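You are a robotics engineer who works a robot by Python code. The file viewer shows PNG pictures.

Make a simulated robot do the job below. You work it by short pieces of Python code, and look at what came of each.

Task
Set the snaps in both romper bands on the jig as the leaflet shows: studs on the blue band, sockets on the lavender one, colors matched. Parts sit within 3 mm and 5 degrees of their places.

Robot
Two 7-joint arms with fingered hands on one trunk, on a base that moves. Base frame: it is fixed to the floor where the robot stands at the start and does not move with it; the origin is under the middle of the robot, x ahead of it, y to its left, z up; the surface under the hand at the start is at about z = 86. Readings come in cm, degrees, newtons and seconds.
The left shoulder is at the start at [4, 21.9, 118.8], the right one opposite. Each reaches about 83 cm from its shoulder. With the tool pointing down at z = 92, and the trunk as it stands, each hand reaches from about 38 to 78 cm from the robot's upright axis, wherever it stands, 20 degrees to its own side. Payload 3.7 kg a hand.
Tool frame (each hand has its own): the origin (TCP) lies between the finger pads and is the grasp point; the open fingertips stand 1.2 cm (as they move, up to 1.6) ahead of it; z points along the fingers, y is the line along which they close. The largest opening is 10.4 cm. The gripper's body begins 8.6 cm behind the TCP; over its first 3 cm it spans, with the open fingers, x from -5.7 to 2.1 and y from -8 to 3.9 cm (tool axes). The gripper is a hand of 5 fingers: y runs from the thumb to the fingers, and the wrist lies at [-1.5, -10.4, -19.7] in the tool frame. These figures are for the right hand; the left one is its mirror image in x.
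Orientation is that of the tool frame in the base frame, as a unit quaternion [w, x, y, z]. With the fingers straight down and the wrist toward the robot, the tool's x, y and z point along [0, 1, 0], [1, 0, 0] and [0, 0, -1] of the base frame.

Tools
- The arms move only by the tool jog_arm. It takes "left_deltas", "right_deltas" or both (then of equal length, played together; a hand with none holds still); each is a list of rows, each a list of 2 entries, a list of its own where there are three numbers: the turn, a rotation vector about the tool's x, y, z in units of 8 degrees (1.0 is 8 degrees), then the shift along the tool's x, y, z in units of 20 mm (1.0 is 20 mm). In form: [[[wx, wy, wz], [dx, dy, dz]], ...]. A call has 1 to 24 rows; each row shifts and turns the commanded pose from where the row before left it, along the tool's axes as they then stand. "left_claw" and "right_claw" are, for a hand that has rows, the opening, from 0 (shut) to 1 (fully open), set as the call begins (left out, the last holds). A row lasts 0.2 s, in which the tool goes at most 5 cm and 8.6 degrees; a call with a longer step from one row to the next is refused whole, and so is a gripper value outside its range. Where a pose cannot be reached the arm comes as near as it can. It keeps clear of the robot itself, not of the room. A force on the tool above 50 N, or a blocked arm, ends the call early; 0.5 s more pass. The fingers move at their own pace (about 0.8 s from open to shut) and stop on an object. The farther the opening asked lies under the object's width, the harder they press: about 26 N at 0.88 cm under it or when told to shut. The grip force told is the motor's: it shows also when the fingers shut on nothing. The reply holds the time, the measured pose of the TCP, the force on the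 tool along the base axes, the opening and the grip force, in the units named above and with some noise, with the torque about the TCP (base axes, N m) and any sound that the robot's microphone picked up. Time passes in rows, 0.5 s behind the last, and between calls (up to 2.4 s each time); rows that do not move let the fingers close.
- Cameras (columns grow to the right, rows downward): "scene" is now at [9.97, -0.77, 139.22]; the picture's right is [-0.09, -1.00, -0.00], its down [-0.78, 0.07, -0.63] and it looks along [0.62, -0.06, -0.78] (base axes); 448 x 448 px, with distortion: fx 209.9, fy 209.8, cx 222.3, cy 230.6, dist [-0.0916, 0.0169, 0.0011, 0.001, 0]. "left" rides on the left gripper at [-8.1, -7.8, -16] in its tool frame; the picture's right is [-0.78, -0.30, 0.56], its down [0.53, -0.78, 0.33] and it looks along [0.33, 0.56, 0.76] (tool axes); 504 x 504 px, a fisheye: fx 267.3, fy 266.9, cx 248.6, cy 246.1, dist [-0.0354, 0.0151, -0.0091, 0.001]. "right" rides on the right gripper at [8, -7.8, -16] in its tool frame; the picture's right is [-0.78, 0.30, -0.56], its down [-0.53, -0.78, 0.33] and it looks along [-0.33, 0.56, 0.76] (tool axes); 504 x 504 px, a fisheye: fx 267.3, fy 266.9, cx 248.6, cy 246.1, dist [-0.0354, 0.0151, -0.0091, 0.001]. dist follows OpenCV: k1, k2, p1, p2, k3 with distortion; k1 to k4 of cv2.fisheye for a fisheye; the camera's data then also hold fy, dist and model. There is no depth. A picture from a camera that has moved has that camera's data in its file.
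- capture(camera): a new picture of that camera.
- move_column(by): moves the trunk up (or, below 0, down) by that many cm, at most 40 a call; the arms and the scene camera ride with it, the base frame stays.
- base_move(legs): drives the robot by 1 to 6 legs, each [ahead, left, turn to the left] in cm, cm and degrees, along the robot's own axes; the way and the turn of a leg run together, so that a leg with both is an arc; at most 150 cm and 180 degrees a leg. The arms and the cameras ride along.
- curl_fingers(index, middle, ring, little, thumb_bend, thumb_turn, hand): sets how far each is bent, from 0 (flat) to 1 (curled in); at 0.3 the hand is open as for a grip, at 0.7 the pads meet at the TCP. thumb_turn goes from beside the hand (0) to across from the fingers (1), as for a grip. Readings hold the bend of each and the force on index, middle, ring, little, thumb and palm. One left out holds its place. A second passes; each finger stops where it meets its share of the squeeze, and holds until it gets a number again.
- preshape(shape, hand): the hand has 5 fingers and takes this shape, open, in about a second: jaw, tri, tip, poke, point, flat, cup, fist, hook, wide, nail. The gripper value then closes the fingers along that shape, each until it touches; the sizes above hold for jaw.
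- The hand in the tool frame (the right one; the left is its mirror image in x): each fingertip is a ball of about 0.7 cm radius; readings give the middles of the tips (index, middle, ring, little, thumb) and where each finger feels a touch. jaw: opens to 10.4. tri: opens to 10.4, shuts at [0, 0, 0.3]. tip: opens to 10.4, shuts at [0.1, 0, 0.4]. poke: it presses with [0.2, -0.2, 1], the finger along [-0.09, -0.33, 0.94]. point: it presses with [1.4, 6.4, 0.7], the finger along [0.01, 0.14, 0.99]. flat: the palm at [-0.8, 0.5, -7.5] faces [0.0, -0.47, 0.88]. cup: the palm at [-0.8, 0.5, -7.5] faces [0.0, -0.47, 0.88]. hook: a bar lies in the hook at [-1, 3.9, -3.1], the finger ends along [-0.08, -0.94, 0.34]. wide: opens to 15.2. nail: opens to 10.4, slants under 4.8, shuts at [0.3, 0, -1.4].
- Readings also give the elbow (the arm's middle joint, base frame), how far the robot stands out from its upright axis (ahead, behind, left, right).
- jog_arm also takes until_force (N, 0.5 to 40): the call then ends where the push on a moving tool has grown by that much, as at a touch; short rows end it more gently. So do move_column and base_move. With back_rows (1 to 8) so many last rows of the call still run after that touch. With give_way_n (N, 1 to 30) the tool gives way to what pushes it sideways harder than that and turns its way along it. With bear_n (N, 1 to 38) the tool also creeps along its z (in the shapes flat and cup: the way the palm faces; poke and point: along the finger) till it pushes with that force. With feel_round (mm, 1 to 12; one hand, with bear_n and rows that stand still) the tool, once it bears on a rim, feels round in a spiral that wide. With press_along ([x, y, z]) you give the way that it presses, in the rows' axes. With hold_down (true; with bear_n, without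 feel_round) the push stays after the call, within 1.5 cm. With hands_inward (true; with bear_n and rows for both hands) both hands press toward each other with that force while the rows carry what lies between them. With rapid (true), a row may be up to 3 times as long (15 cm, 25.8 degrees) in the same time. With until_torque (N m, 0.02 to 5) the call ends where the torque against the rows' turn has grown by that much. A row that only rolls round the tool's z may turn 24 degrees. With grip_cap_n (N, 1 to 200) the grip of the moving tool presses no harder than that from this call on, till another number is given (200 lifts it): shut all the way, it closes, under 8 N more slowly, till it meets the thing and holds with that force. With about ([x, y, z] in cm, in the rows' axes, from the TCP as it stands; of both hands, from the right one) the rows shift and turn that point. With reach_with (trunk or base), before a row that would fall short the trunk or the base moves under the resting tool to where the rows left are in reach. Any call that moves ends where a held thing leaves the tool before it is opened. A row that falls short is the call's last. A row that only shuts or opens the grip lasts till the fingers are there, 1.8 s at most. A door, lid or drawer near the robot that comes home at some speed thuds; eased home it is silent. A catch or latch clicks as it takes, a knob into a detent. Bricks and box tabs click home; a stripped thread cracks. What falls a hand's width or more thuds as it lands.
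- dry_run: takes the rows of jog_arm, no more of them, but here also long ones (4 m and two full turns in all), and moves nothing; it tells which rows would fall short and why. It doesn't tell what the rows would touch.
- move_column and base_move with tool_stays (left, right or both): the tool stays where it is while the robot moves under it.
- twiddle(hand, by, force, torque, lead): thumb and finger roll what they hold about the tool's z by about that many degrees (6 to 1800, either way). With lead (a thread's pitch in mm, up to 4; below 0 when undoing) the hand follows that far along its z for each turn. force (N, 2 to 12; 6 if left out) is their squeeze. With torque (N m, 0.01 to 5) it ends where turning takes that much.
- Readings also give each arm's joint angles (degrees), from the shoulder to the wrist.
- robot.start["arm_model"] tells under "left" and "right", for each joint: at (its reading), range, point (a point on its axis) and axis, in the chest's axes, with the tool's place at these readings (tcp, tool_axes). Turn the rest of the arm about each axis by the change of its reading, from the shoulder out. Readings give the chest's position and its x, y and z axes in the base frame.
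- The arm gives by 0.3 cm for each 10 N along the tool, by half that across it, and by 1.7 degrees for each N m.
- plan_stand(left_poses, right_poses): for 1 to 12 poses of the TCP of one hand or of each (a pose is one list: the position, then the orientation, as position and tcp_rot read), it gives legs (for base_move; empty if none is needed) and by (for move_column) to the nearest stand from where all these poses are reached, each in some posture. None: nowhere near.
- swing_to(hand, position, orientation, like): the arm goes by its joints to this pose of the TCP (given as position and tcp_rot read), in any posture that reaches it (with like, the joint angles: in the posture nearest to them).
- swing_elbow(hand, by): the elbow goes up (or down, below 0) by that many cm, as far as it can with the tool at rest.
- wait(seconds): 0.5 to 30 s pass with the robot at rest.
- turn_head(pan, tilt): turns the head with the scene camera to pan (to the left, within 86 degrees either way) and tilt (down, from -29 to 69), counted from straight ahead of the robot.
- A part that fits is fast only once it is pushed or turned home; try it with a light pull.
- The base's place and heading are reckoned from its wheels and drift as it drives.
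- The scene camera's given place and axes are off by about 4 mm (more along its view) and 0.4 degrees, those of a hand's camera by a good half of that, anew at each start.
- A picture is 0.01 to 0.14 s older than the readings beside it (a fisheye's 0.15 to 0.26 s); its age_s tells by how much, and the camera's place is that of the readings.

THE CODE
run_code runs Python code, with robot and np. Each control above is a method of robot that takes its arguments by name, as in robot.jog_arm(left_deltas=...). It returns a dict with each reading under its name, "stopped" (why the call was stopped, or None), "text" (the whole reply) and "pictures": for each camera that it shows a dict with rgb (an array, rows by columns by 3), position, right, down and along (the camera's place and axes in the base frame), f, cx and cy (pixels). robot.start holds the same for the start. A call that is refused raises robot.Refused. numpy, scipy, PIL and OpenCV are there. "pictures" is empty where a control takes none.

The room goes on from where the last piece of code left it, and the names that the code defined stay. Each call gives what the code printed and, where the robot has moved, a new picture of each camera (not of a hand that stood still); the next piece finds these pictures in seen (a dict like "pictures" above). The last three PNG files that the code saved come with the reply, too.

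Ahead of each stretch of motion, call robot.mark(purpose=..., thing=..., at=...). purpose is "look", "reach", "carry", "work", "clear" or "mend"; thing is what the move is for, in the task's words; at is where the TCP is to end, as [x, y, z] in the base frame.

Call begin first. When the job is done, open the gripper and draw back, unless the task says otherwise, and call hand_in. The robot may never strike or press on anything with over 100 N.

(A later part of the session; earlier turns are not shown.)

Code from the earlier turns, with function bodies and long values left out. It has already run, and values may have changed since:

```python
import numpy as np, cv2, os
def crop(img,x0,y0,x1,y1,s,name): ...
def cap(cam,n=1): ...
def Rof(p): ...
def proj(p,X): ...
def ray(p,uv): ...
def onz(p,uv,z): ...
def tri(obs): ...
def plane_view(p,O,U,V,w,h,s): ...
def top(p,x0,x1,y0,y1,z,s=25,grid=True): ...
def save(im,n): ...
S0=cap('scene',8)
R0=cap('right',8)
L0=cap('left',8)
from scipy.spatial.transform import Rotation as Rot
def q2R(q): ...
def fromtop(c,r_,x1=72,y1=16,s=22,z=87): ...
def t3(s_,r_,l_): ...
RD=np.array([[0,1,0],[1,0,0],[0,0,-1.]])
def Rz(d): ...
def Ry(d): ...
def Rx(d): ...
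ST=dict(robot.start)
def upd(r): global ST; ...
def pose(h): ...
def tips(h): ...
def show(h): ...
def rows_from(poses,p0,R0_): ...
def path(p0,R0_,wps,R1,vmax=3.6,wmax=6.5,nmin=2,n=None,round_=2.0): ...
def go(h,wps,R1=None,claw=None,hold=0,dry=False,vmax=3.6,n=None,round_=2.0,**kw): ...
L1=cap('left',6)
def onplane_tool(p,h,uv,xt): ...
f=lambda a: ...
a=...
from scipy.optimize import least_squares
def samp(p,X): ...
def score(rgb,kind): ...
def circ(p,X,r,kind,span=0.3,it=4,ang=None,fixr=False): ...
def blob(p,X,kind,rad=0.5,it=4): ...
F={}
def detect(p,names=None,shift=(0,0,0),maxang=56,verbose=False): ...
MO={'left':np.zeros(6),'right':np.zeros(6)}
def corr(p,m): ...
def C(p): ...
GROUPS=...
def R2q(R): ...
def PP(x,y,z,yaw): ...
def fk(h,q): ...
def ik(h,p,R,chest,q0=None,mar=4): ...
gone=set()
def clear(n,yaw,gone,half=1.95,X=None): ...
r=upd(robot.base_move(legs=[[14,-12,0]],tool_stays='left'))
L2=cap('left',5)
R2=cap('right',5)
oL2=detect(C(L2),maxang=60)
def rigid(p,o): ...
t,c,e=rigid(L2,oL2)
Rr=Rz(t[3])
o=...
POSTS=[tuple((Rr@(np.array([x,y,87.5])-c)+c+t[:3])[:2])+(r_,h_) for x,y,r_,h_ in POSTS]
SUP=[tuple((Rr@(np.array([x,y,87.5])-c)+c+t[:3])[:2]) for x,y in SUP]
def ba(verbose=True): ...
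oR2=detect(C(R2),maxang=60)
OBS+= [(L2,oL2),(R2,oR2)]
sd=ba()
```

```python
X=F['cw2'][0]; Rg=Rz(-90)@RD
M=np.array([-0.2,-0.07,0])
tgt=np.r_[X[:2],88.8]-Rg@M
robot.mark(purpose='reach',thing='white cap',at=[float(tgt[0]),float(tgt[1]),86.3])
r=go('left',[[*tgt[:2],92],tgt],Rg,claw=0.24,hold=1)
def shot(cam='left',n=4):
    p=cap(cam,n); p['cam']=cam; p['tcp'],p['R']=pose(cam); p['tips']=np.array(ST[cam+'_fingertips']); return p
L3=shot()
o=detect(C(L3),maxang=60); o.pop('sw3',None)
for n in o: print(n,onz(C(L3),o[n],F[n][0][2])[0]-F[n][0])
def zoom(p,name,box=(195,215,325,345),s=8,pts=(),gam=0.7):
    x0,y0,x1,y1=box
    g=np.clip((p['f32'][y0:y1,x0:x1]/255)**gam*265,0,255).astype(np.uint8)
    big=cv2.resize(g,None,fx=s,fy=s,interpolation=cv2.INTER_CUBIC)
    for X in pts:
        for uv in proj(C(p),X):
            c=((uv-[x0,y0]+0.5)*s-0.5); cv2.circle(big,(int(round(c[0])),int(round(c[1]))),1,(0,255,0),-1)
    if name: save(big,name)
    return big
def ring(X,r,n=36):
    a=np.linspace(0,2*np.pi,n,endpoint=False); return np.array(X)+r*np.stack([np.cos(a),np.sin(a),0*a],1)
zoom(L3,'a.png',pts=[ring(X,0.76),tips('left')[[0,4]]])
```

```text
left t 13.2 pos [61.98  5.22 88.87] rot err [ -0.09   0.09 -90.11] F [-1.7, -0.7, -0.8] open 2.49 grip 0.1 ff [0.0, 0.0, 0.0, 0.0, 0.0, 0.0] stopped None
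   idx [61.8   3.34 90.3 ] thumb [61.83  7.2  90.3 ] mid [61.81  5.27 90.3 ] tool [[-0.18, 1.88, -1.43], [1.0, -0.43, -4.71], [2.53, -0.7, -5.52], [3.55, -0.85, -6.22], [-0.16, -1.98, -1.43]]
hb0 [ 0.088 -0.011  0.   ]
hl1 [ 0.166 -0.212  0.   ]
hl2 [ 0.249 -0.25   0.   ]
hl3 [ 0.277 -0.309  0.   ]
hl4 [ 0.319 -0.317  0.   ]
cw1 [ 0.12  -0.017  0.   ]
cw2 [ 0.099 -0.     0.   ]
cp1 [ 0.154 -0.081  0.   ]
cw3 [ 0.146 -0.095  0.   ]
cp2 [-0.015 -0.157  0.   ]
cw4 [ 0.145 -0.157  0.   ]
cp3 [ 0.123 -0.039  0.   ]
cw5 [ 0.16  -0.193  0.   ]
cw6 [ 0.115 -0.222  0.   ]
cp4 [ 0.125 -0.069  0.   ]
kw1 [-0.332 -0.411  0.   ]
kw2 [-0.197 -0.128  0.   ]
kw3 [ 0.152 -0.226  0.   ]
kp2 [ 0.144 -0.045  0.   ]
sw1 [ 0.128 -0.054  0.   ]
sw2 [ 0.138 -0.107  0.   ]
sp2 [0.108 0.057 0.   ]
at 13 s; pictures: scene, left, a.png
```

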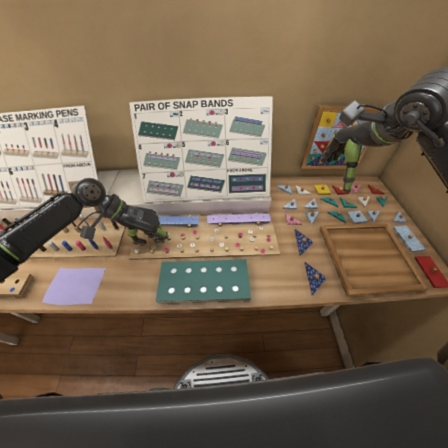

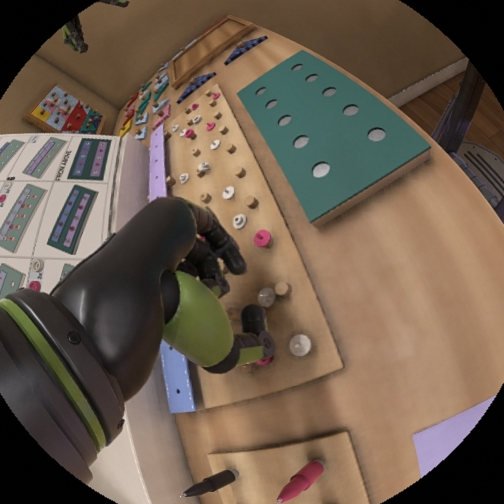

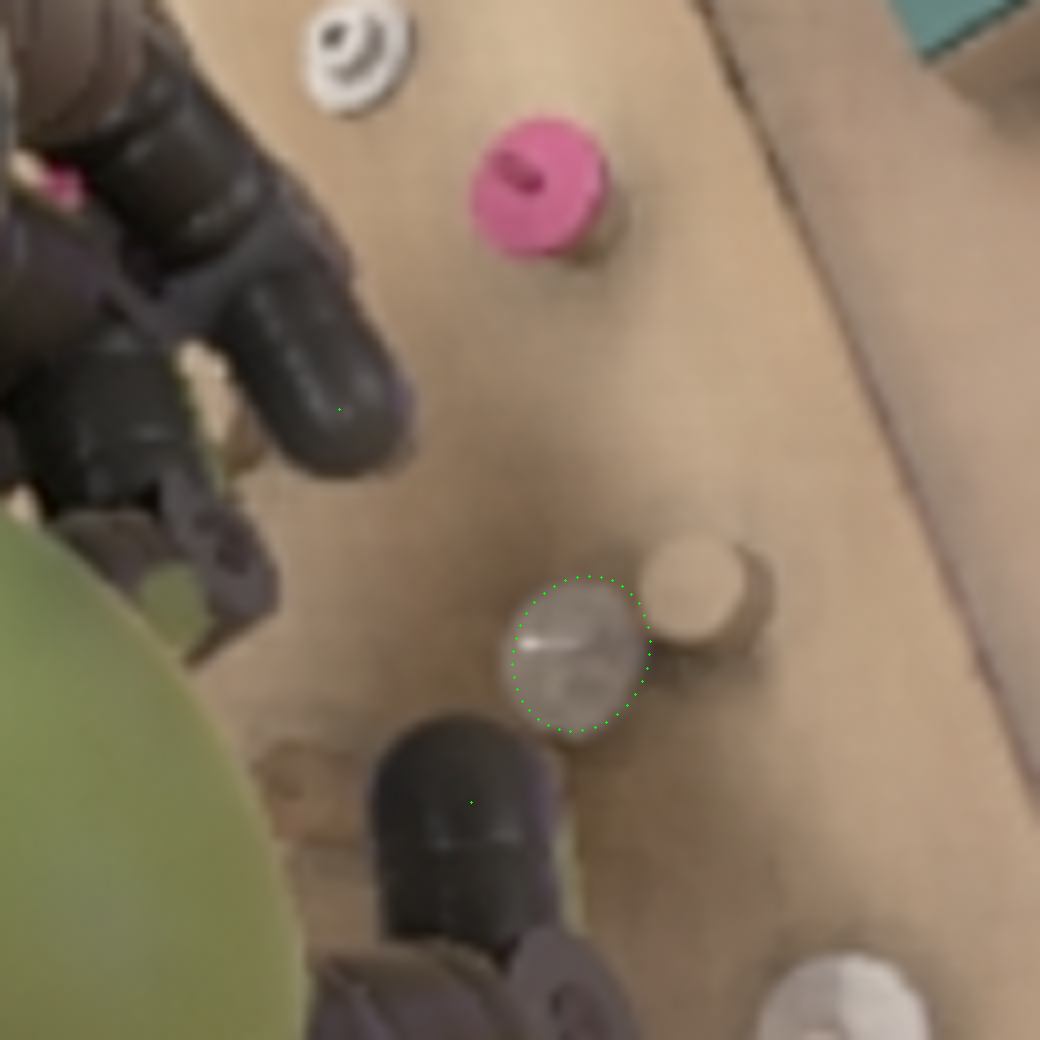

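```python
zoom(L3,'a.png',box=(235,45,435,225),s=6,gam=1)
HM=np.zeros((504,504),np.uint8)
cv2.fillPoly(HM,[np.array([(0,290),(50,287),(100,240),(160,193),(212,202),(243,240),(250,272),(236,282),(238,302),(262,300),(280,335),(278,362),(222,378),(160,358),(130,400),(100,504),(0,504)])],1)
def masked(p,X,r):
    uv=np.round(proj(p,ring(X,r,12))).astype(int)
    if uv.min()<2 or uv.max()>501: return True
    if np.hypot(uv[:,0]-251.5,uv[:,1]-251.5).max()>277: return True
    u=uv[:,0] if p['cam']=='left' else 503-uv[:,0]
    return HM[uv[:,1],u].any()
def lens(p,X,r=0.85,dep=0.25,fit=False):
    # X: centre at mid depth; the white area is the floor seen through the rim
    X=np.array(X,float).copy(); a=np.radians(np.arange(0,360,6)); D=np.stack([np.cos(a),np.sin(a),0*a],1)
    for k in range(4):
        rr=np.linspace(0.3,1.25,61)
        s=score(samp(p,X+D[:,None,:]*rr[None,:,None]),'die')
        g=-np.gradient(s,axis=1); g=cv2.GaussianBlur(g,(9,1),2.0,borderType=cv2.BORDER_REPLICATE)
        gm=g.max(1,keepdims=True); w=np.clip(g-0.5*gm,0,None); re=(w*rr).sum(1)/np.maximum(w.sum(1),1e-9)
        E=D[:,:2]*re[:,None]; v=(X-p['position']); v=v[:2]/-v[2]
        def rs(q):
            return np.maximum(np.linalg.norm(E-q[:2]-v*q[3]/2,axis=1),np.linalg.norm(E-q[:2]+v*q[3]/2,axis=1))-q[2]
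        f=least_squares(lambda q:np.r_[rs(q),(q[3]-dep)*(0.01 if fit else 3)],[0,0,r,dep],loss='cauchy',f_scale=0.025); X[:2]+=f.x[:2]
    return X,f.x[2],f.x[3],np.median(np.abs(f.fun))
for p in (L1,L2,L3,R0):
    for n in ['B0','B1','B2','F0','F1','F2']:
        if not masked(C(p),F[n][0],1): print(n,*[np.round(x,3) for x in lens(C(p),F[n][0],fit=True)])
    print()
```

```text
B0 [52.989 -1.592 87.618] 0.805 0.302 0.006
B1 [52.768 -5.77  87.618] 0.799 0.302 0.007
F0 [47.223 -1.297 87.618] 0.793 0.294 0.007

B0 [52.988 -1.594 87.618] 0.8 0.216 0.006
B1 [52.769 -5.767 87.618] 0.803 0.364 0.008
F0 [47.22  -1.303 87.618] 0.791 0.251 0.006

B0 [53.109 -1.667 87.618] 0.783 0.238 0.01
B1 [52.893 -5.885 87.618] 0.737 0.156 0.015
B2 [ 52.701 -10.078  87.627] 0.76 0.22 0.012
F0 [47.323 -1.373 87.618] 0.766 0.208 0.007
F1 [47.099 -5.584 87.622] 0.745 0.175 0.013
F2 [46.886 -9.783 87.628] 0.7 0.118 0.011

B0 [52.969 -1.592 87.618] 0.807 0.298 0.014
B1 [52.766 -5.774 87.618] 0.766 0.149 0.01
B2 [52.53  -9.937 87.627] 0.803 0.27 0.013
F1 [46.99  -5.474 87.622] 0.794 0.231 0.011
F2 [46.758 -9.652 87.628] 0.803 0.241 0.011
at 13 s; pictures: a.png
```

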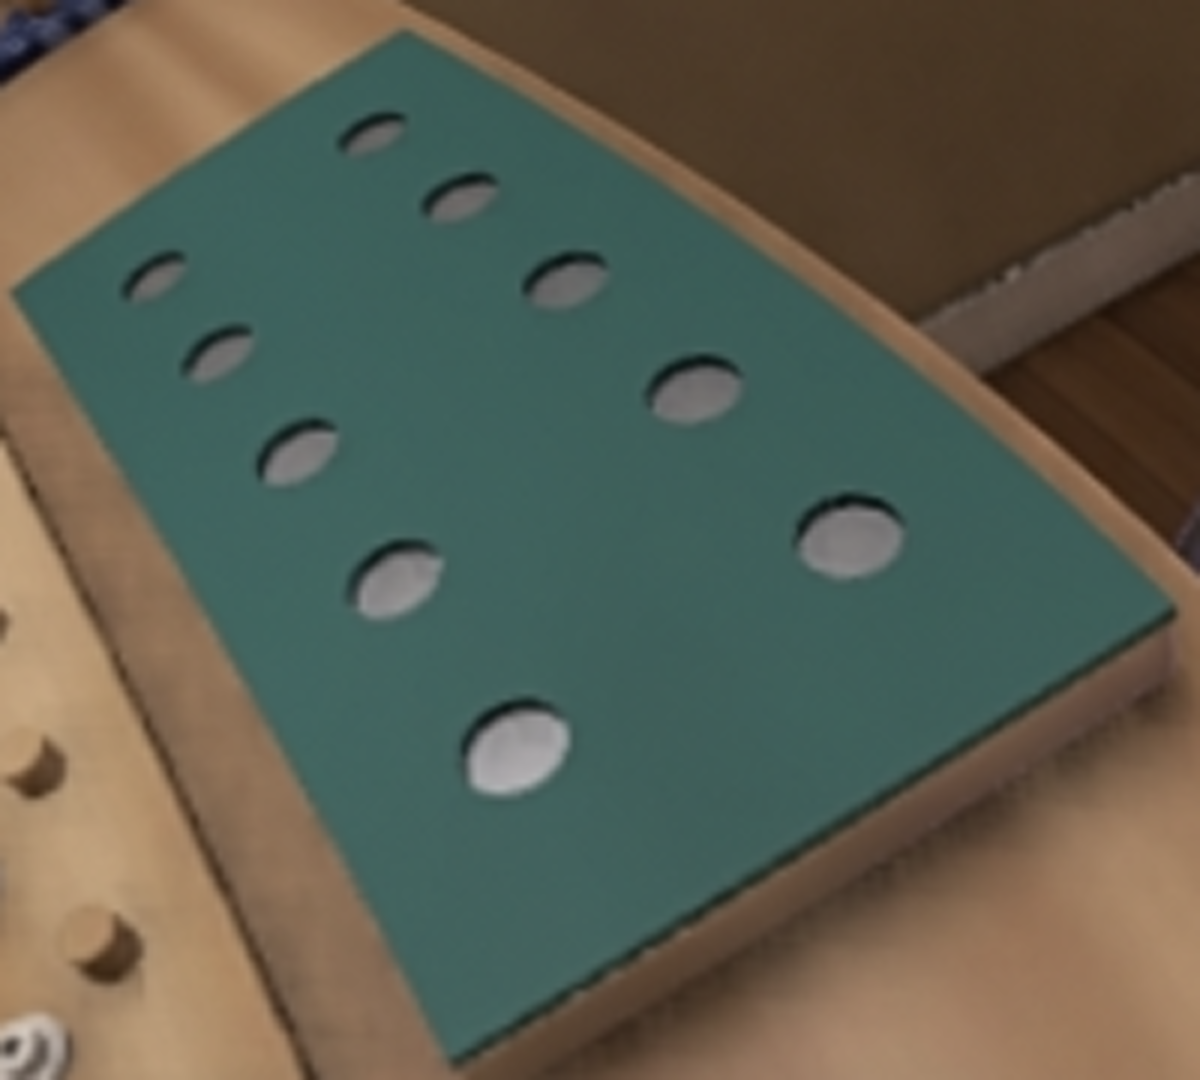

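```python
filled=set(); skip={'sw3'}
def detect(p,names=None,maxang=60,verbose=False,maxd=48):
    out={}
    for n in (names or F):
        if n in gone or n[:2] in gone or n in filled or n in skip: continue
        X,k,r=F[n]
        d=(X-p['position']); L=np.linalg.norm(d); d/=L
        if np.degrees(np.arccos(d@p['along']))>maxang or masked(p,X,r+0.25) or L>maxd+12: continue
        if -d[2]<0.5: continue
        if k=='hole':
            Y,c=blob(p,X,k,0.75); Y,c=blob(p,Y,k,0.5); ok=c>20; e=c; rf=0
        elif k=='die':
            Y,rf,_,e=lens(p,X,0.8,0.25); ok=abs(rf-0.8)<0.07 and e<0.04
        else:
            Y,rf,e=circ(p,X,r,k,span=0.4,it=5); ok=(abs(rf-r)<0.1 and e<0.045)
            if n[0] in 'sk' and -d[2]<0.75: ok=False
        if verbose: print(n,np.round(Y-X,2),round(rf,2),round(e,3),ok)
        if ok and np.linalg.norm(Y-X)<0.7: out[n]=proj(p,Y)[0]
    return out
OBS=[(p,detect(C(p))) for p in (L0,L1,R0,L2,R2,L3)]
print([len(o) for p,o in OBS])
sd=ba()
for p,o in OBS: print(p['dp'])
for n in F: print(n,F[n][0],sd.get(n))
o=OBS[-1][1]
for n in o: print(n,onz(C(L3),o[n],F[n][0][2])[0]-F[n][0])
```

```text
[28, 21, 35, 21, 14, 10]
cost 47 292
L [ 0.042 -0.094  0.056 -0.06   0.024  0.227] [0.096 0.069 0.125 0.107 0.096 0.125]
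R [ 0.046 -0.024  0.038 -0.147  0.03  -0.04 ] [0.143 0.127 0.152 0.167 0.141 0.136]
rms [0.08, 0.05, 0.06, 0.05, 0.04, 0.06]
[ 0.011  0.004 -0.039 -0.024  0.087  0.024]
[-0.043 -0.012  0.025  0.    -0.007 -0.018]
[ 0.161  0.001 -0.034  0.087  0.084  0.091]
[-0.003 -0.002 -0.003  0.005 -0.016 -0.009]
[-0.009 -0.001  0.003 -0.014 -0.004 -0.008]
[ 0.006  0.001  0.004 -0.007  0.013  0.021]
B0 [53.027 -1.671 87.646] [0.044 0.044 0.177]
F0 [47.255 -1.38  87.641] [0.053 0.051 0.177]
hb0 [72.591  9.623 88.337] [0.063 0.055 0.182]
hl0 [ 70.809 -13.806  88.348] [0.079 0.076 0.181]
B1 [52.806 -5.846 87.652] [0.05  0.052 0.177]
F1 [47.042 -5.55  87.655] [0.058 0.06  0.176]
hb1 [72.164  5.476 88.347] [0.064 0.053 0.183]
hl1 [ 70.595 -17.971  88.347] [0.086 0.086 0.181]
B2 [ 52.595 -10.017  87.65 ] [0.059 0.063 0.178]
F2 [46.81  -9.726 87.658] [0.065 0.069 0.178]
hb2 [71.777  1.314 88.338] [0.063 0.053 0.183]
hl2 [ 70.377 -22.133  88.347] [0.094 0.097 0.181]
B3 [ 52.352 -14.165  87.659] [0.068 0.073 0.179]
F3 [ 46.616 -13.871  87.652] [0.074 0.079 0.179]
hb3 [71.379 -2.823 88.331] [0.066 0.056 0.183]
hl3 [ 70.167 -26.301  88.338] [0.105 0.107 0.183]
B4 [ 52.138 -18.33   87.652] [0.078 0.085 0.179]
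F4 [ 46.378 -18.03   87.652] [0.082 0.089 0.179]
hb4 [70.973 -6.983 88.337] [0.069 0.062 0.182]
hl4 [ 69.927 -30.474  88.339] [0.113 0.118 0.183]
cw1 [60.496  9.766 87.977] [0.039 0.039 0.181]
cw2 [61.87   5.067 87.238] [0.041 0.039 0.182]
cp1 [60.039  0.812 87.945] [0.04  0.039 0.179]
cw3 [61.648 -6.833 87.245] [0.052 0.053 0.181]
cp2 [66.527 -7.513 87.215] [0.061 0.058 0.182]
cw4 [ 60.978 -15.765  87.252] [0.071 0.076 0.182]
cp3 [ 60.529 -20.51   87.215] [0.081 0.087 0.182]
cw5 [ 65.147 -25.217  87.24 ] [0.096 0.101 0.182]
cw6 [ 66.451 -28.95   87.235] [0.106 0.112 0.183]
cp4 [ 57.561 -27.693  87.228] [0.097 0.107 0.182]
kp1 [63.701  9.153 87.413] [0.063 0.051 0.207]
kw1 [66.461  4.517 87.466] [0.061 0.044 0.191]
kw2 [66.448  1.295 87.468] [0.063 0.044 0.191]
kw3 [ 62.047 -25.121  87.467] [0.094 0.101 0.189]
kp2 [ 61.688 -30.363  87.086] [0.106 0.115 0.197]
sw1 [61.69  -2.803 87.192] [0.048 0.045 0.183]
sw2 [ 66.691 -14.558  87.202] [0.076 0.075 0.184]
sp1 [65.837 -3.606 87.199] [0.056 0.05  0.184]
sp2 [ 63.638 -21.692  88.037] [0.086 0.091 0.184]
sw3 [ 62.969 -12.787  87.578] None
B0 [-0.003  0.004  0.   ]
F0 [0.001 0.007 0.   ]
hb0 [-0.005  0.004  0.   ]
B1 [-0. -0.  0.]
F1 [-0.002  0.004  0.   ]
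B2 [ 0.02  -0.001  0.   ]
cw1 [-0.001  0.001  0.   ]
cp1 [ 0.01  -0.004  0.   ]
cw3 [-0.005  0.002  0.   ]
cw4 [-0.009  0.011  0.   ]
at 13 s; pictures: none, as the robot has not moved
```

```python
X=F['cw2'][0]; M=np.array([-0.2,-0.05,0])
tgt=np.r_[X[:2],86.9]-Rg@M
r=go('left',[[*tgt[:2],88],tgt],Rg,n=4,round_=0.4,until_force=3)
print(r['text'][:200])
Z=[[[0,0,0],[0,0,0]]]
r=upd(robot.jog_arm(left_deltas=Z*4,bear_n=3)); show('left'); print(r['text'])
L4=shot()
zoom(L4,'a.png',pts=[ring(X,0.76),tips('left')[[0,4]]])
```

```text
left t 14.5 pos [62.13  4.89 86.75] rot err [ -0.09   0.09 -90.11] F [0.5, 0.5, -0.1] open 2.49 grip 0.1 ff [0.0, 0.1, 0.0, 0.0, 0.1, 0.0] stopped None
   idx [61.95  3.01 88.18] thumb [61.98  6.87 88.18] mid [61.96  4.94 88.18] tool [[-0.18, 1.88, -1.43], [1.0, -0.43, -4.71], [2.53, -0.7, -5.52], [3.55, -0.85, -6.22], [-0.16, -1.98, -1.43]]
t: 14.5
left_position: [62.13, 4.89, 86.75]
left_tcp_rot: [0.0, 1.0, -0.001, -0.001]
left_wrist_force: [0.5, 0.5, -0.1]
left_moment: [0.01, -0.01, 0.01]
left_opening: 2.49
left_finger_force: 0.1
left_
left t 15.5 pos [62.22  4.91 86.31] rot err [ -0.09   0.09 -90.11] F [-0.5, 0.0, 0.2] open 2.49 grip 0.2 ff [0.0, 0.0, 0.0, 0.0, 0.0, 0.0] stopped None
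   idx [62.04  3.03 87.74] thumb [62.07  6.89 87.74] mid [62.05  4.96 87.74] tool [[-0.18, 1.88, -1.43], [1.0, -0.43, -4.71], [2.53, -0.7, -5.52], [3.55, -0.85, -6.22], [-0.16, -1.98, -1.43]]
t: 15.5
left_position: [62.22, 4.91, 86.31]
left_tcp_rot: [0.0, 1.0, -0.001, -0.001]
left_wrist_force: [-0.5, 0.0, 0.2]
left_mean force: [-0.03, -0.06, 0.08]
left_moment: [-0.01, -0.01, 0.01]
left_opening: 2.49
left_finger_force: 0.2
left_shape: nail
left_bend: [0.71, 0.93, 0.95, 0.96, 0.5, 1.0]
left_finger forces: [0.0, 0.0, 0.0, 0.0, 0.0, 0.0]
left_fingertips: [[-0.18, 1.88, -1.43], [1.0, -0.43, -4.71], [2.53, -0.7, -5.52], [3.55, -0.85, -6.22], [-0.16, -1.98, -1.43]]
left_joint angles: [60.1, 46.1, -68.2, 86.2, 101.5, -67.4, -60.7]
left_elbow: [38.7, 31.34, 107.72]
right_position: [63.09, -43.69, 110.53]
right_tcp_rot: [-0.001, 0.707, 0.707, -0.001]
right_wrist_force: [-0.4, 0.7, 0.2]
right_mean force: [-0.14, -0.05, -0.07]
right_moment: [-0.02, -0.01, -0.02]
right_opening: 10.37
right_finger_force: 0.2
right_shape: jaw
right_bend: [0.3, 0.3, 0.3, 0.3, 0.3, 0.97]
right_finger forces: [0.0, 0.0, 0.0, 0.1, 0.0, 0.0]
right_fingertips: [[0.58, 5.8, 0.26], [-1.1, 5.91, 0.45], [-2.91, 5.86, 0.0], [-4.31, 5.75, -1.92], [0.02, -5.91, 0.18]]
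right_joint angles: [69.2, 61.7, -40.1, 111.4, -113.7, 94.6, -142.5]
right_elbow: [33.89, -61.43, 114.4]
left joints allow a turn about the tool's z of: [130.0, -200.0]
trunk travel left (down, up): [-42.6, 4.5]
robot x, y, heading: [14.15, -12.16, -0.1]
stands out: [56.5, 32.6, 51.0, 57.0]
chest position: [14.52, -12.27, 118.65]
chest axes: [[1.0, 0.0023, -0.0023], [-0.0023, 1.0, 0.0004], [0.0023, -0.0004, 1.0]]
head pan, tilt: [-5.1, 51.0]
at 16 s; pictures: scene, left, a.png
```

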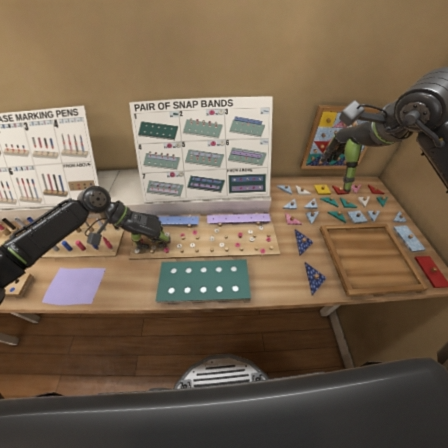

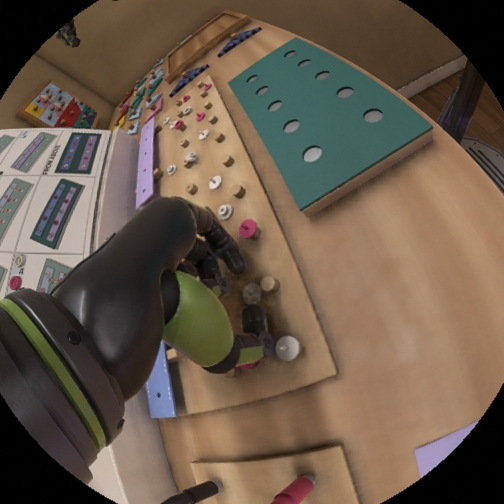

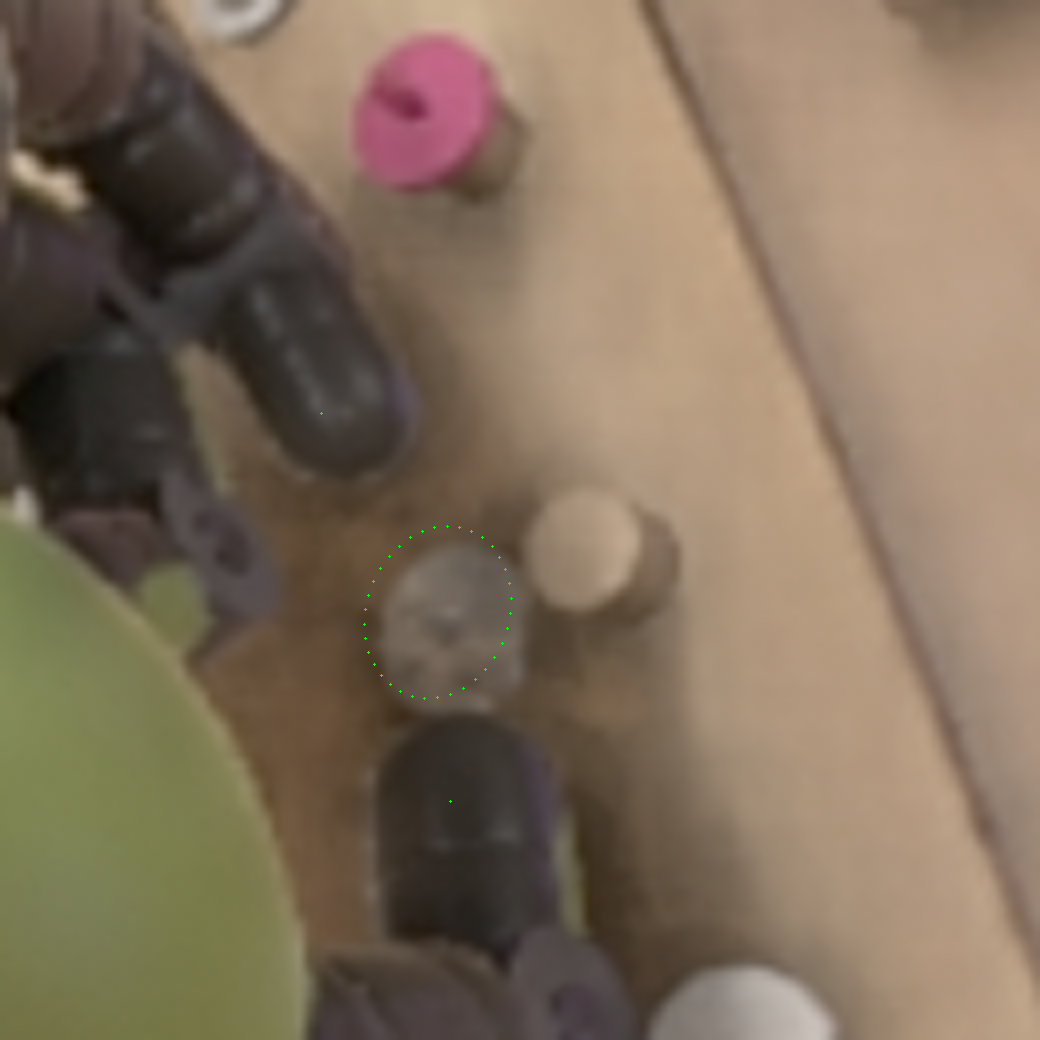

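```python
def locate(p,names=None,verbose=True,pri=(0.15,0.08)):
    p['dp']=np.zeros(6)
    for it in range(2):
        o=detect(C(p),names)
        ns=list(o); X=np.array([F[n][0] for n in ns]); U_=np.array([o[n] for n in ns]); m=MO[p['cam']]
        def rs(d):
            e=(proj(corr(p,m+d),X)-U_).ravel()/0.12
            return np.r_[np.sign(e)*np.sqrt(4*np.log1p(e*e/4)),d[:3]/pri[0],d[3:]/pri[1]]
        f=least_squares(rs,p['dp'],x_scale=0.1); p['dp']=f.x
    if verbose: print('located on',len(ns),'shift',f.x[:3]@Rof(p),'rot',f.x[3:],'rms',np.round(np.sqrt(np.mean((proj(C(p),X)-U_)**2)),2))
    return o
o=locate(L4); print(list(o))
for p in (L3,L4): print((p['position']-p['tcp'])@p['R'],p['position'],p['tcp'])
print(seen['left']['position'],seen['left']['age_s'])
for i in range(3):
    p=robot.capture(camera='left')['pictures']['left']; print(p['position'],p['age_s'])
print([x for x in os.listdir('.')])
```

```text
located on 7 shift [ 0.05  -0.139  0.072] rot [ 0.131 -0.003  0.068] rms 0.11
['B0', 'F0', 'hb0', 'B1', 'F1', 'F2', 'cw3']
[ -7.857  -7.714 -15.744] [ 54.17  12.95 104.63] [61.98  5.22 88.87]
[ -8.048  -7.894 -15.884] [ 54.22  12.82 102.21] [62.22  4.91 86.31]
[ 54.22  12.82 102.21] 0.21
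[ 54.22  12.82 102.21] 0.21
[ 54.22  12.82 102.21] 0.21
[ 54.22  12.82 102.21] 0.21
['now.json', '.link', '.new', 'a.png', '.mark', 'c.png', '.shown', 'printed.txt', 'pics', 'b.png']
at 16 s; pictures: none, as the robot has not moved
```

```python
print(r['pictures'].keys())
p=r['pictures']['left']; P_,R_=pose('left')
print(p['position'],(p['position']-P_)@R_,Rof(p)@R_)
print(Rof(L4)@R_)
p=dict(p); p['f32']=p['rgb'].astype(np.float32); p['cam']='left'; locate(p); locate(L4)
print(C(p)['position'],C(L4)['position'])
a=zoom(p,None,s=5); b=zoom(L4,None,s=5); save(np.hstack([a,b]),'a.png')
```

```text
dict_keys([])
Traceback (most recent call last):
  File "code22", line 3, in <module>
    p=r['pictures']['left']; P_,R_=pose('left')
      ~~~~~~~~~~~~~^^^^^^^^
KeyError: 'left'
at 16 s; pictures: none, as the robot has not moved
```

```python
for i in range(2):
    r=upd(robot.wait(seconds=0.5)); P_,R_=pose('left')
    p=shot(n=2); print(r['t'],P_,r['left_mean force'],p['position'],(p['position']-P_)@R_,p['along']); locate(p); print(C(p)['position'])
print(open('now.json').read()[:600])
```

```text
16.0 [62.22  4.9  86.31] [0.18, -0.46, -0.39] [ 54.22  12.81 102.21] [ -8.048  -7.894 -15.884] [ 0.333 -0.554 -0.763]
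located on 7 shift [ 0.029 -0.114 -0.023] rot [ 0.057 -0.025  0.03 ] rms 0.07
[ 54.185  12.604 102.152]
16.6 [62.22  4.9  86.32] [-0.06, -0.05, -0.04] [ 54.22  12.81 102.22] [ -8.048  -7.894 -15.884] [ 0.333 -0.554 -0.763]
located on 8 shift [ 0.042 -0.111 -0.024] rot [0.076 0.002 0.035] rms 0.06
[ 54.198  12.607 102.161]
{"scene": "pics/081_scene", "right": "pics/081_right", "left": "pics/081_left"}
at 17 s; pictures: scene
```

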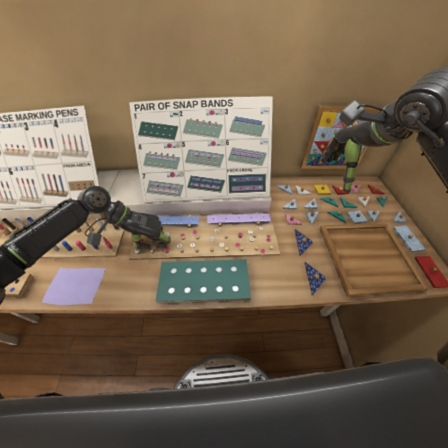

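```python
MT=np.array([-8.05,-7.8,-15.9]); MR=Rof(L4)@L4['R']
u_,s_,v_=np.linalg.svd(MR); MR=u_@v_
def hand(p):
    q=C(p); R=Rof(q).T@MR; return q['position']-R@MT,R
def intool(p,X):
    P_,R=hand(p); return (np.array(X)-P_)@R
print(intool(p,F['cw2'][0]),hand(p)[0])
r=upd(robot.jog_arm(left_deltas=[[[0,0,0],[-0.02,-0.03,0]]]+Z*5,bear_n=3)); show('left'); print(r['left_mean force'], [l for l in r['text'].split('\n') if 'touch' in l or 'bear' in l or 'push' in l])
L5=shot(); o=locate(L5); print(intool(L5,F['cw2'][0]),hand(L5)[0])
P_,R_=hand(L5)
zoom(L5,'a.png',pts=[ring(F['cw2'][0],0.76),P_+L5['tips'][[0,4]]@R_.T])
```

```text
[-0.334 -0.284 -0.987] [62.203  4.782 86.25 ]
left t 18.1 pos [62.09  4.97 86.12] rot err [ -0.09  -0.09 -90.11] F [-0.1, 0.7, 4.2] open 2.48 grip 0.0 ff [3.6, 0.0, 0.1, 0.1, 1.1, 0.0] stopped None
   idx [61.73  3.12 87.47] thumb [61.93  6.95 87.55] mid [61.83  5.04 87.51] tool [[-0.36, 1.85, -1.35], [1.0, -0.43, -4.71], [2.53, -0.7, -5.52], [3.55, -0.85, -6.22], [-0.16, -1.98, -1.43]]
[0.12, -0.07, 2.68] ['left_touch: [[-0.6, 1.45, -0.65], -, -, -, [-0.27, -2.07, -0.66]]']
located on 7 shift [-0.036 -0.005 -0.116] rot [ 0.006  0.066 -0.037] rms 0.04
[-0.314 -0.281 -1.203] [62.184  4.783 86.036]
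at 18 s; pictures: scene, a.png
```

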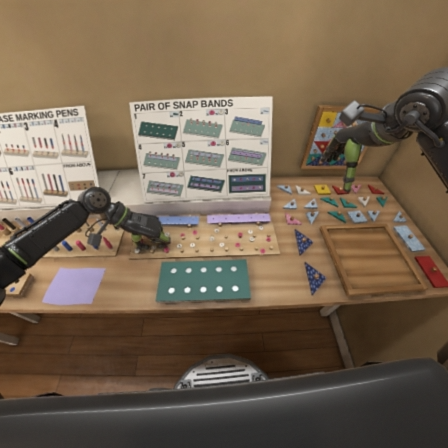

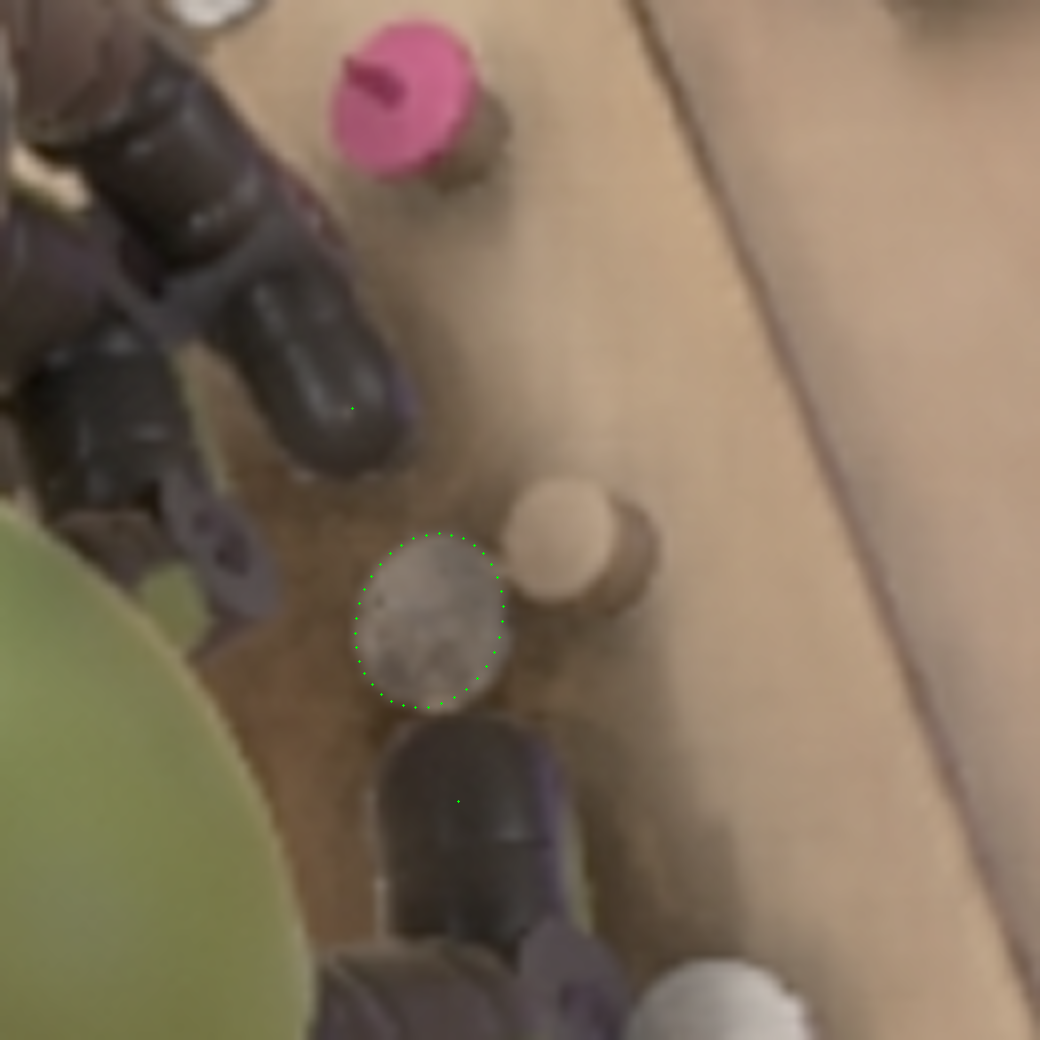

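```python
MT=np.array([-7.87,-7.62,-15.55])
print(intool(L5,F['cw2'][0]))
def touch(r): return [l for l in r['text'].split('\n') if l.startswith('left_touch') or 'sound' in l or 'heard' in l]
r=upd(robot.jog_arm(left_deltas=Z*4,left_claw=0.0,grip_cap_n=5,bear_n=3)); show('left'); print(r['left_mean force'],touch(r))
gone.add('cw2')
L6=shot(n=8); o=locate(L6); print(intool(L6,F['cw2'][0]),hand(L6)[0])
P_,R_=hand(L6)
zoom(L6,'a.png',box=(215,250,295,330),s=12,pts=[ring(F['cw2'][0],0.76),P_+L6['tips'][[0,4]]@R_.T],gam=0.55)
```

```text
[-0.134 -0.101 -0.853]
left t 19.4 pos [62.13  5.07 86.19] rot err [ -0.18  -0.   -90.11] F [-0.4, 0.0, 3.7] open 1.03 grip 5.6 ff [8.2, 0.0, 0.1, 0.0, 6.9, 0.1] stopped None
   idx [61.85  3.98 87.56] thumb [61.87  6.5  87.71] mid [61.86  5.24 87.64] tool [[-0.28, 1.09, -1.37], [0.93, -0.44, -5.03], [2.5, -0.69, -5.81], [3.66, -0.78, -6.41], [-0.27, -1.43, -1.52]]
[0.08, -0.69, 3.76] ['left_touch: [[-0.23, 0.8, -0.79], -, -, -, [-0.2, -0.86, -0.89]]']
located on 7 shift [-0.062 -0.034 -0.117] rot [-0.027  0.014 -0.034] rms 0.07
[-0.095 -0.081 -0.806] [61.966  4.985 86.432]
at 19 s; pictures: scene, left, a.png
```

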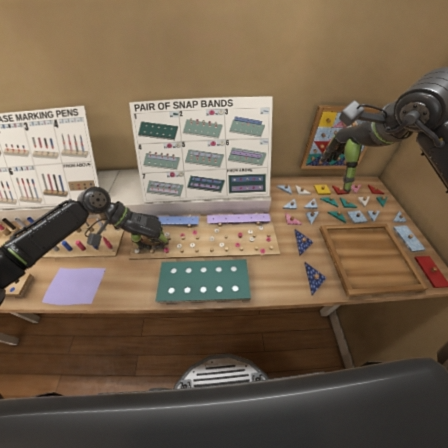

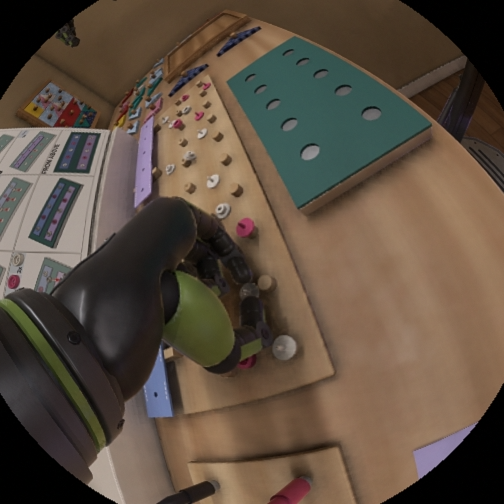

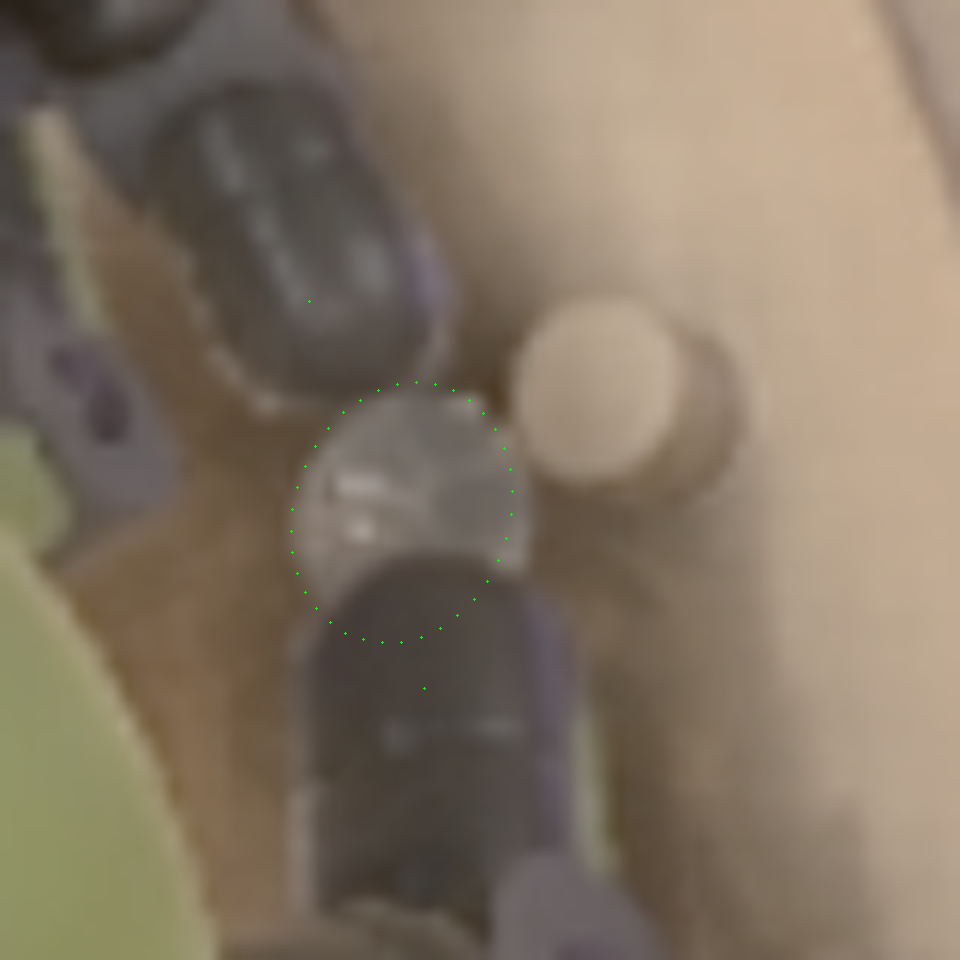

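```python
robot.mark(purpose='carry',thing='white cap',at=[53.2,-1.6,87.0])
r=upd(robot.jog_arm(left_deltas=[[[0,0,0],[0,0,-0.2]]]+[[[0,0,0],[0,0,-0.4]]]*3)); show('left'); print(touch(r))
L7=shot(n=8); o=locate(L7); print(hand(L7)[0])
P_,R_=hand(L7)
a=zoom(L7,None,box=(225,265,275,315),s=14,gam=0.55)
b=zoom(L6,None,box=(225,265,275,315),s=14,gam=0.55)
save(np.hstack([b,a]),'a.png')
```

```text
left t 20.6 pos [62.15  5.04 88.86] rot err [ -0.    -0.   -90.11] F [0.8, -0.5, 0.3] open 0.86 grip 4.9 ff [4.9, 0.1, 0.0, 0.1, 5.8, 0.1] stopped None
   idx [61.8   3.89 90.15] thumb [61.88  6.47 90.38] mid [61.84  5.18 90.26] tool [[-0.35, 1.15, -1.29], [0.89, -0.3, -5.73], [2.5, -0.66, -6.36], [3.69, -0.63, -6.89], [-0.27, -1.43, -1.52]]
['left_touch: [[-0.18, 0.67, -0.84], -, -, -, [-0.17, -0.89, -0.85]]']
located on 11 shift [-0.057 -0.172 -0.094] rot [0.076 0.048 0.074] rms 0.07
[62.002  5.031 88.914]
at 21 s; pictures: scene, left, a.png
```

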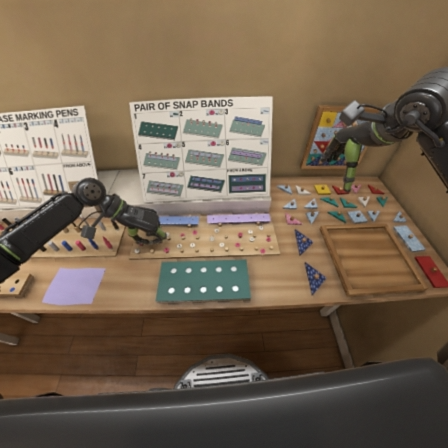

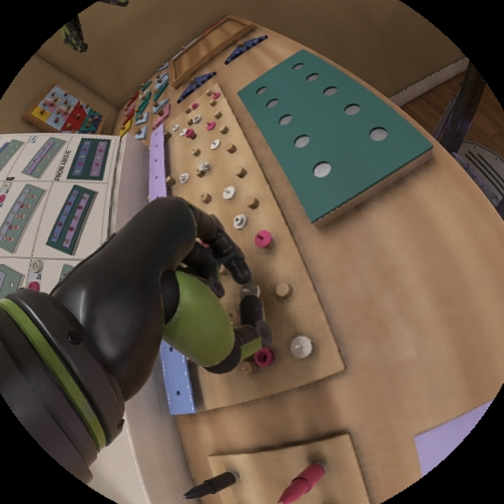

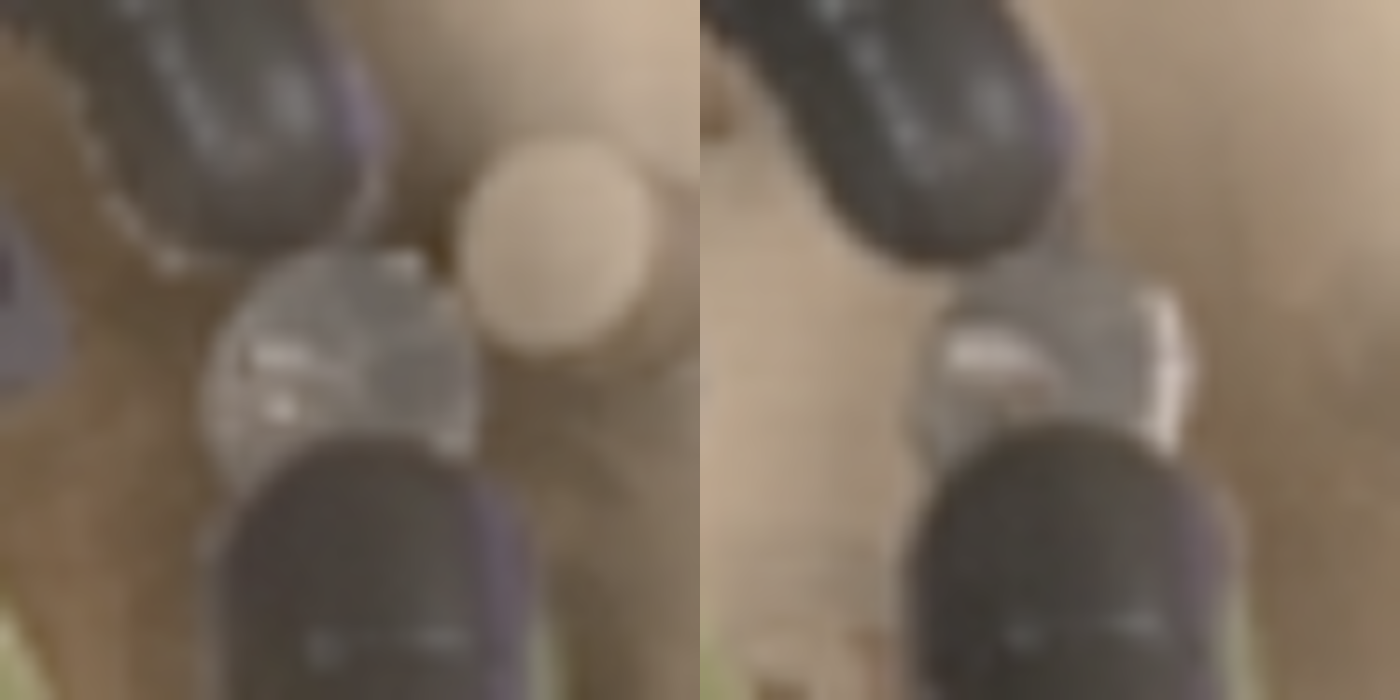

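```python
HP={}
def sethand(p):
    HP['p'],HP['R']=hand(p)
def mv(wps,R1=None,off=(0,0,0),claw=None,hold=0,vmax=3.6,n=None,round_=2.0,**kw):
    # way points are for the tool point `off`, in the map frame; starts from the last located hand pose
    p0,R0_=HP['p'],HP['R']
    if R1 is None: R1=R0_
    wps=np.atleast_2d(np.array(wps,float)); off=np.array(off,float)
    ps=[(a-A@off,A) for a,A in path(p0+R0_@off,R0_,wps,R1,vmax=vmax,n=n,round_=round_)]
    a={'left_deltas':rows_from(ps,p0,R0_)+Z*hold}
    if claw is not None: a['left_claw']=float(claw)
    r=upd(robot.jog_arm(**a,**kw)); HP['p'],HP['R']=ps[-1]; st(r); return r
def st(r):
    T=np.array(r['left_fingertips'])
    print('t',r['t'],'pos',r['left_position'],'F',r.get('left_mean force',r['left_wrist_force']),'open',r['left_opening'],'grip',r['left_finger_force'],'idx',T[0],'th',T[4],touch(r),'STOP' if r['stopped'] else '',r['stopped'] or '')
def look(n=4,names=None):
    p=shot(n=n); p['o']=locate(p,names); sethand(p); print('hand',HP['p'],'tilt',np.round(Rot.from_matrix(HP['R']@RD.T).as_rotvec(degrees=True),2)); return p
sethand(L7)
OFF=np.array([-0.175,-0.11,-0.80])
T=F['B0'][0]; filled.add('B0')
r=mv([[*T[:2]+[2.5,1.8],90.2],[*T[:2],88.6]],Rz(-90)@RD,OFF,hold=1)
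L8=look(8)
P_,R_=hand(L8); print(intool(L8,T))
zoom(L8,'a.png',box=(220,260,290,330),s=14,pts=[ring(T+[0,0,.125],0.8),ring(P_+R_@OFF,0.75,72)],gam=0.55);
```

```text
t 22.3 pos [53.36, -1.97, 87.62] F [0.1, 0.4, -0.1] open 0.86 grip 4.9 idx [-0.35  1.15 -1.29] th [-0.27 -1.43 -1.52] ['left_touch: [[-0.01, 0.58, -0.77], -, -, -, [-0.22, -0.93, -0.92]]']  
located on 8 shift [-0.037 -0.094  0.018] rot [-0.068  0.055  0.011] rms 0.08
hand [53.212 -1.865 87.901] tilt [  0.01  -0.04 -89.74]
[-0.184 -0.195  0.255]
at 22 s; pictures: scene, left, a.png
```

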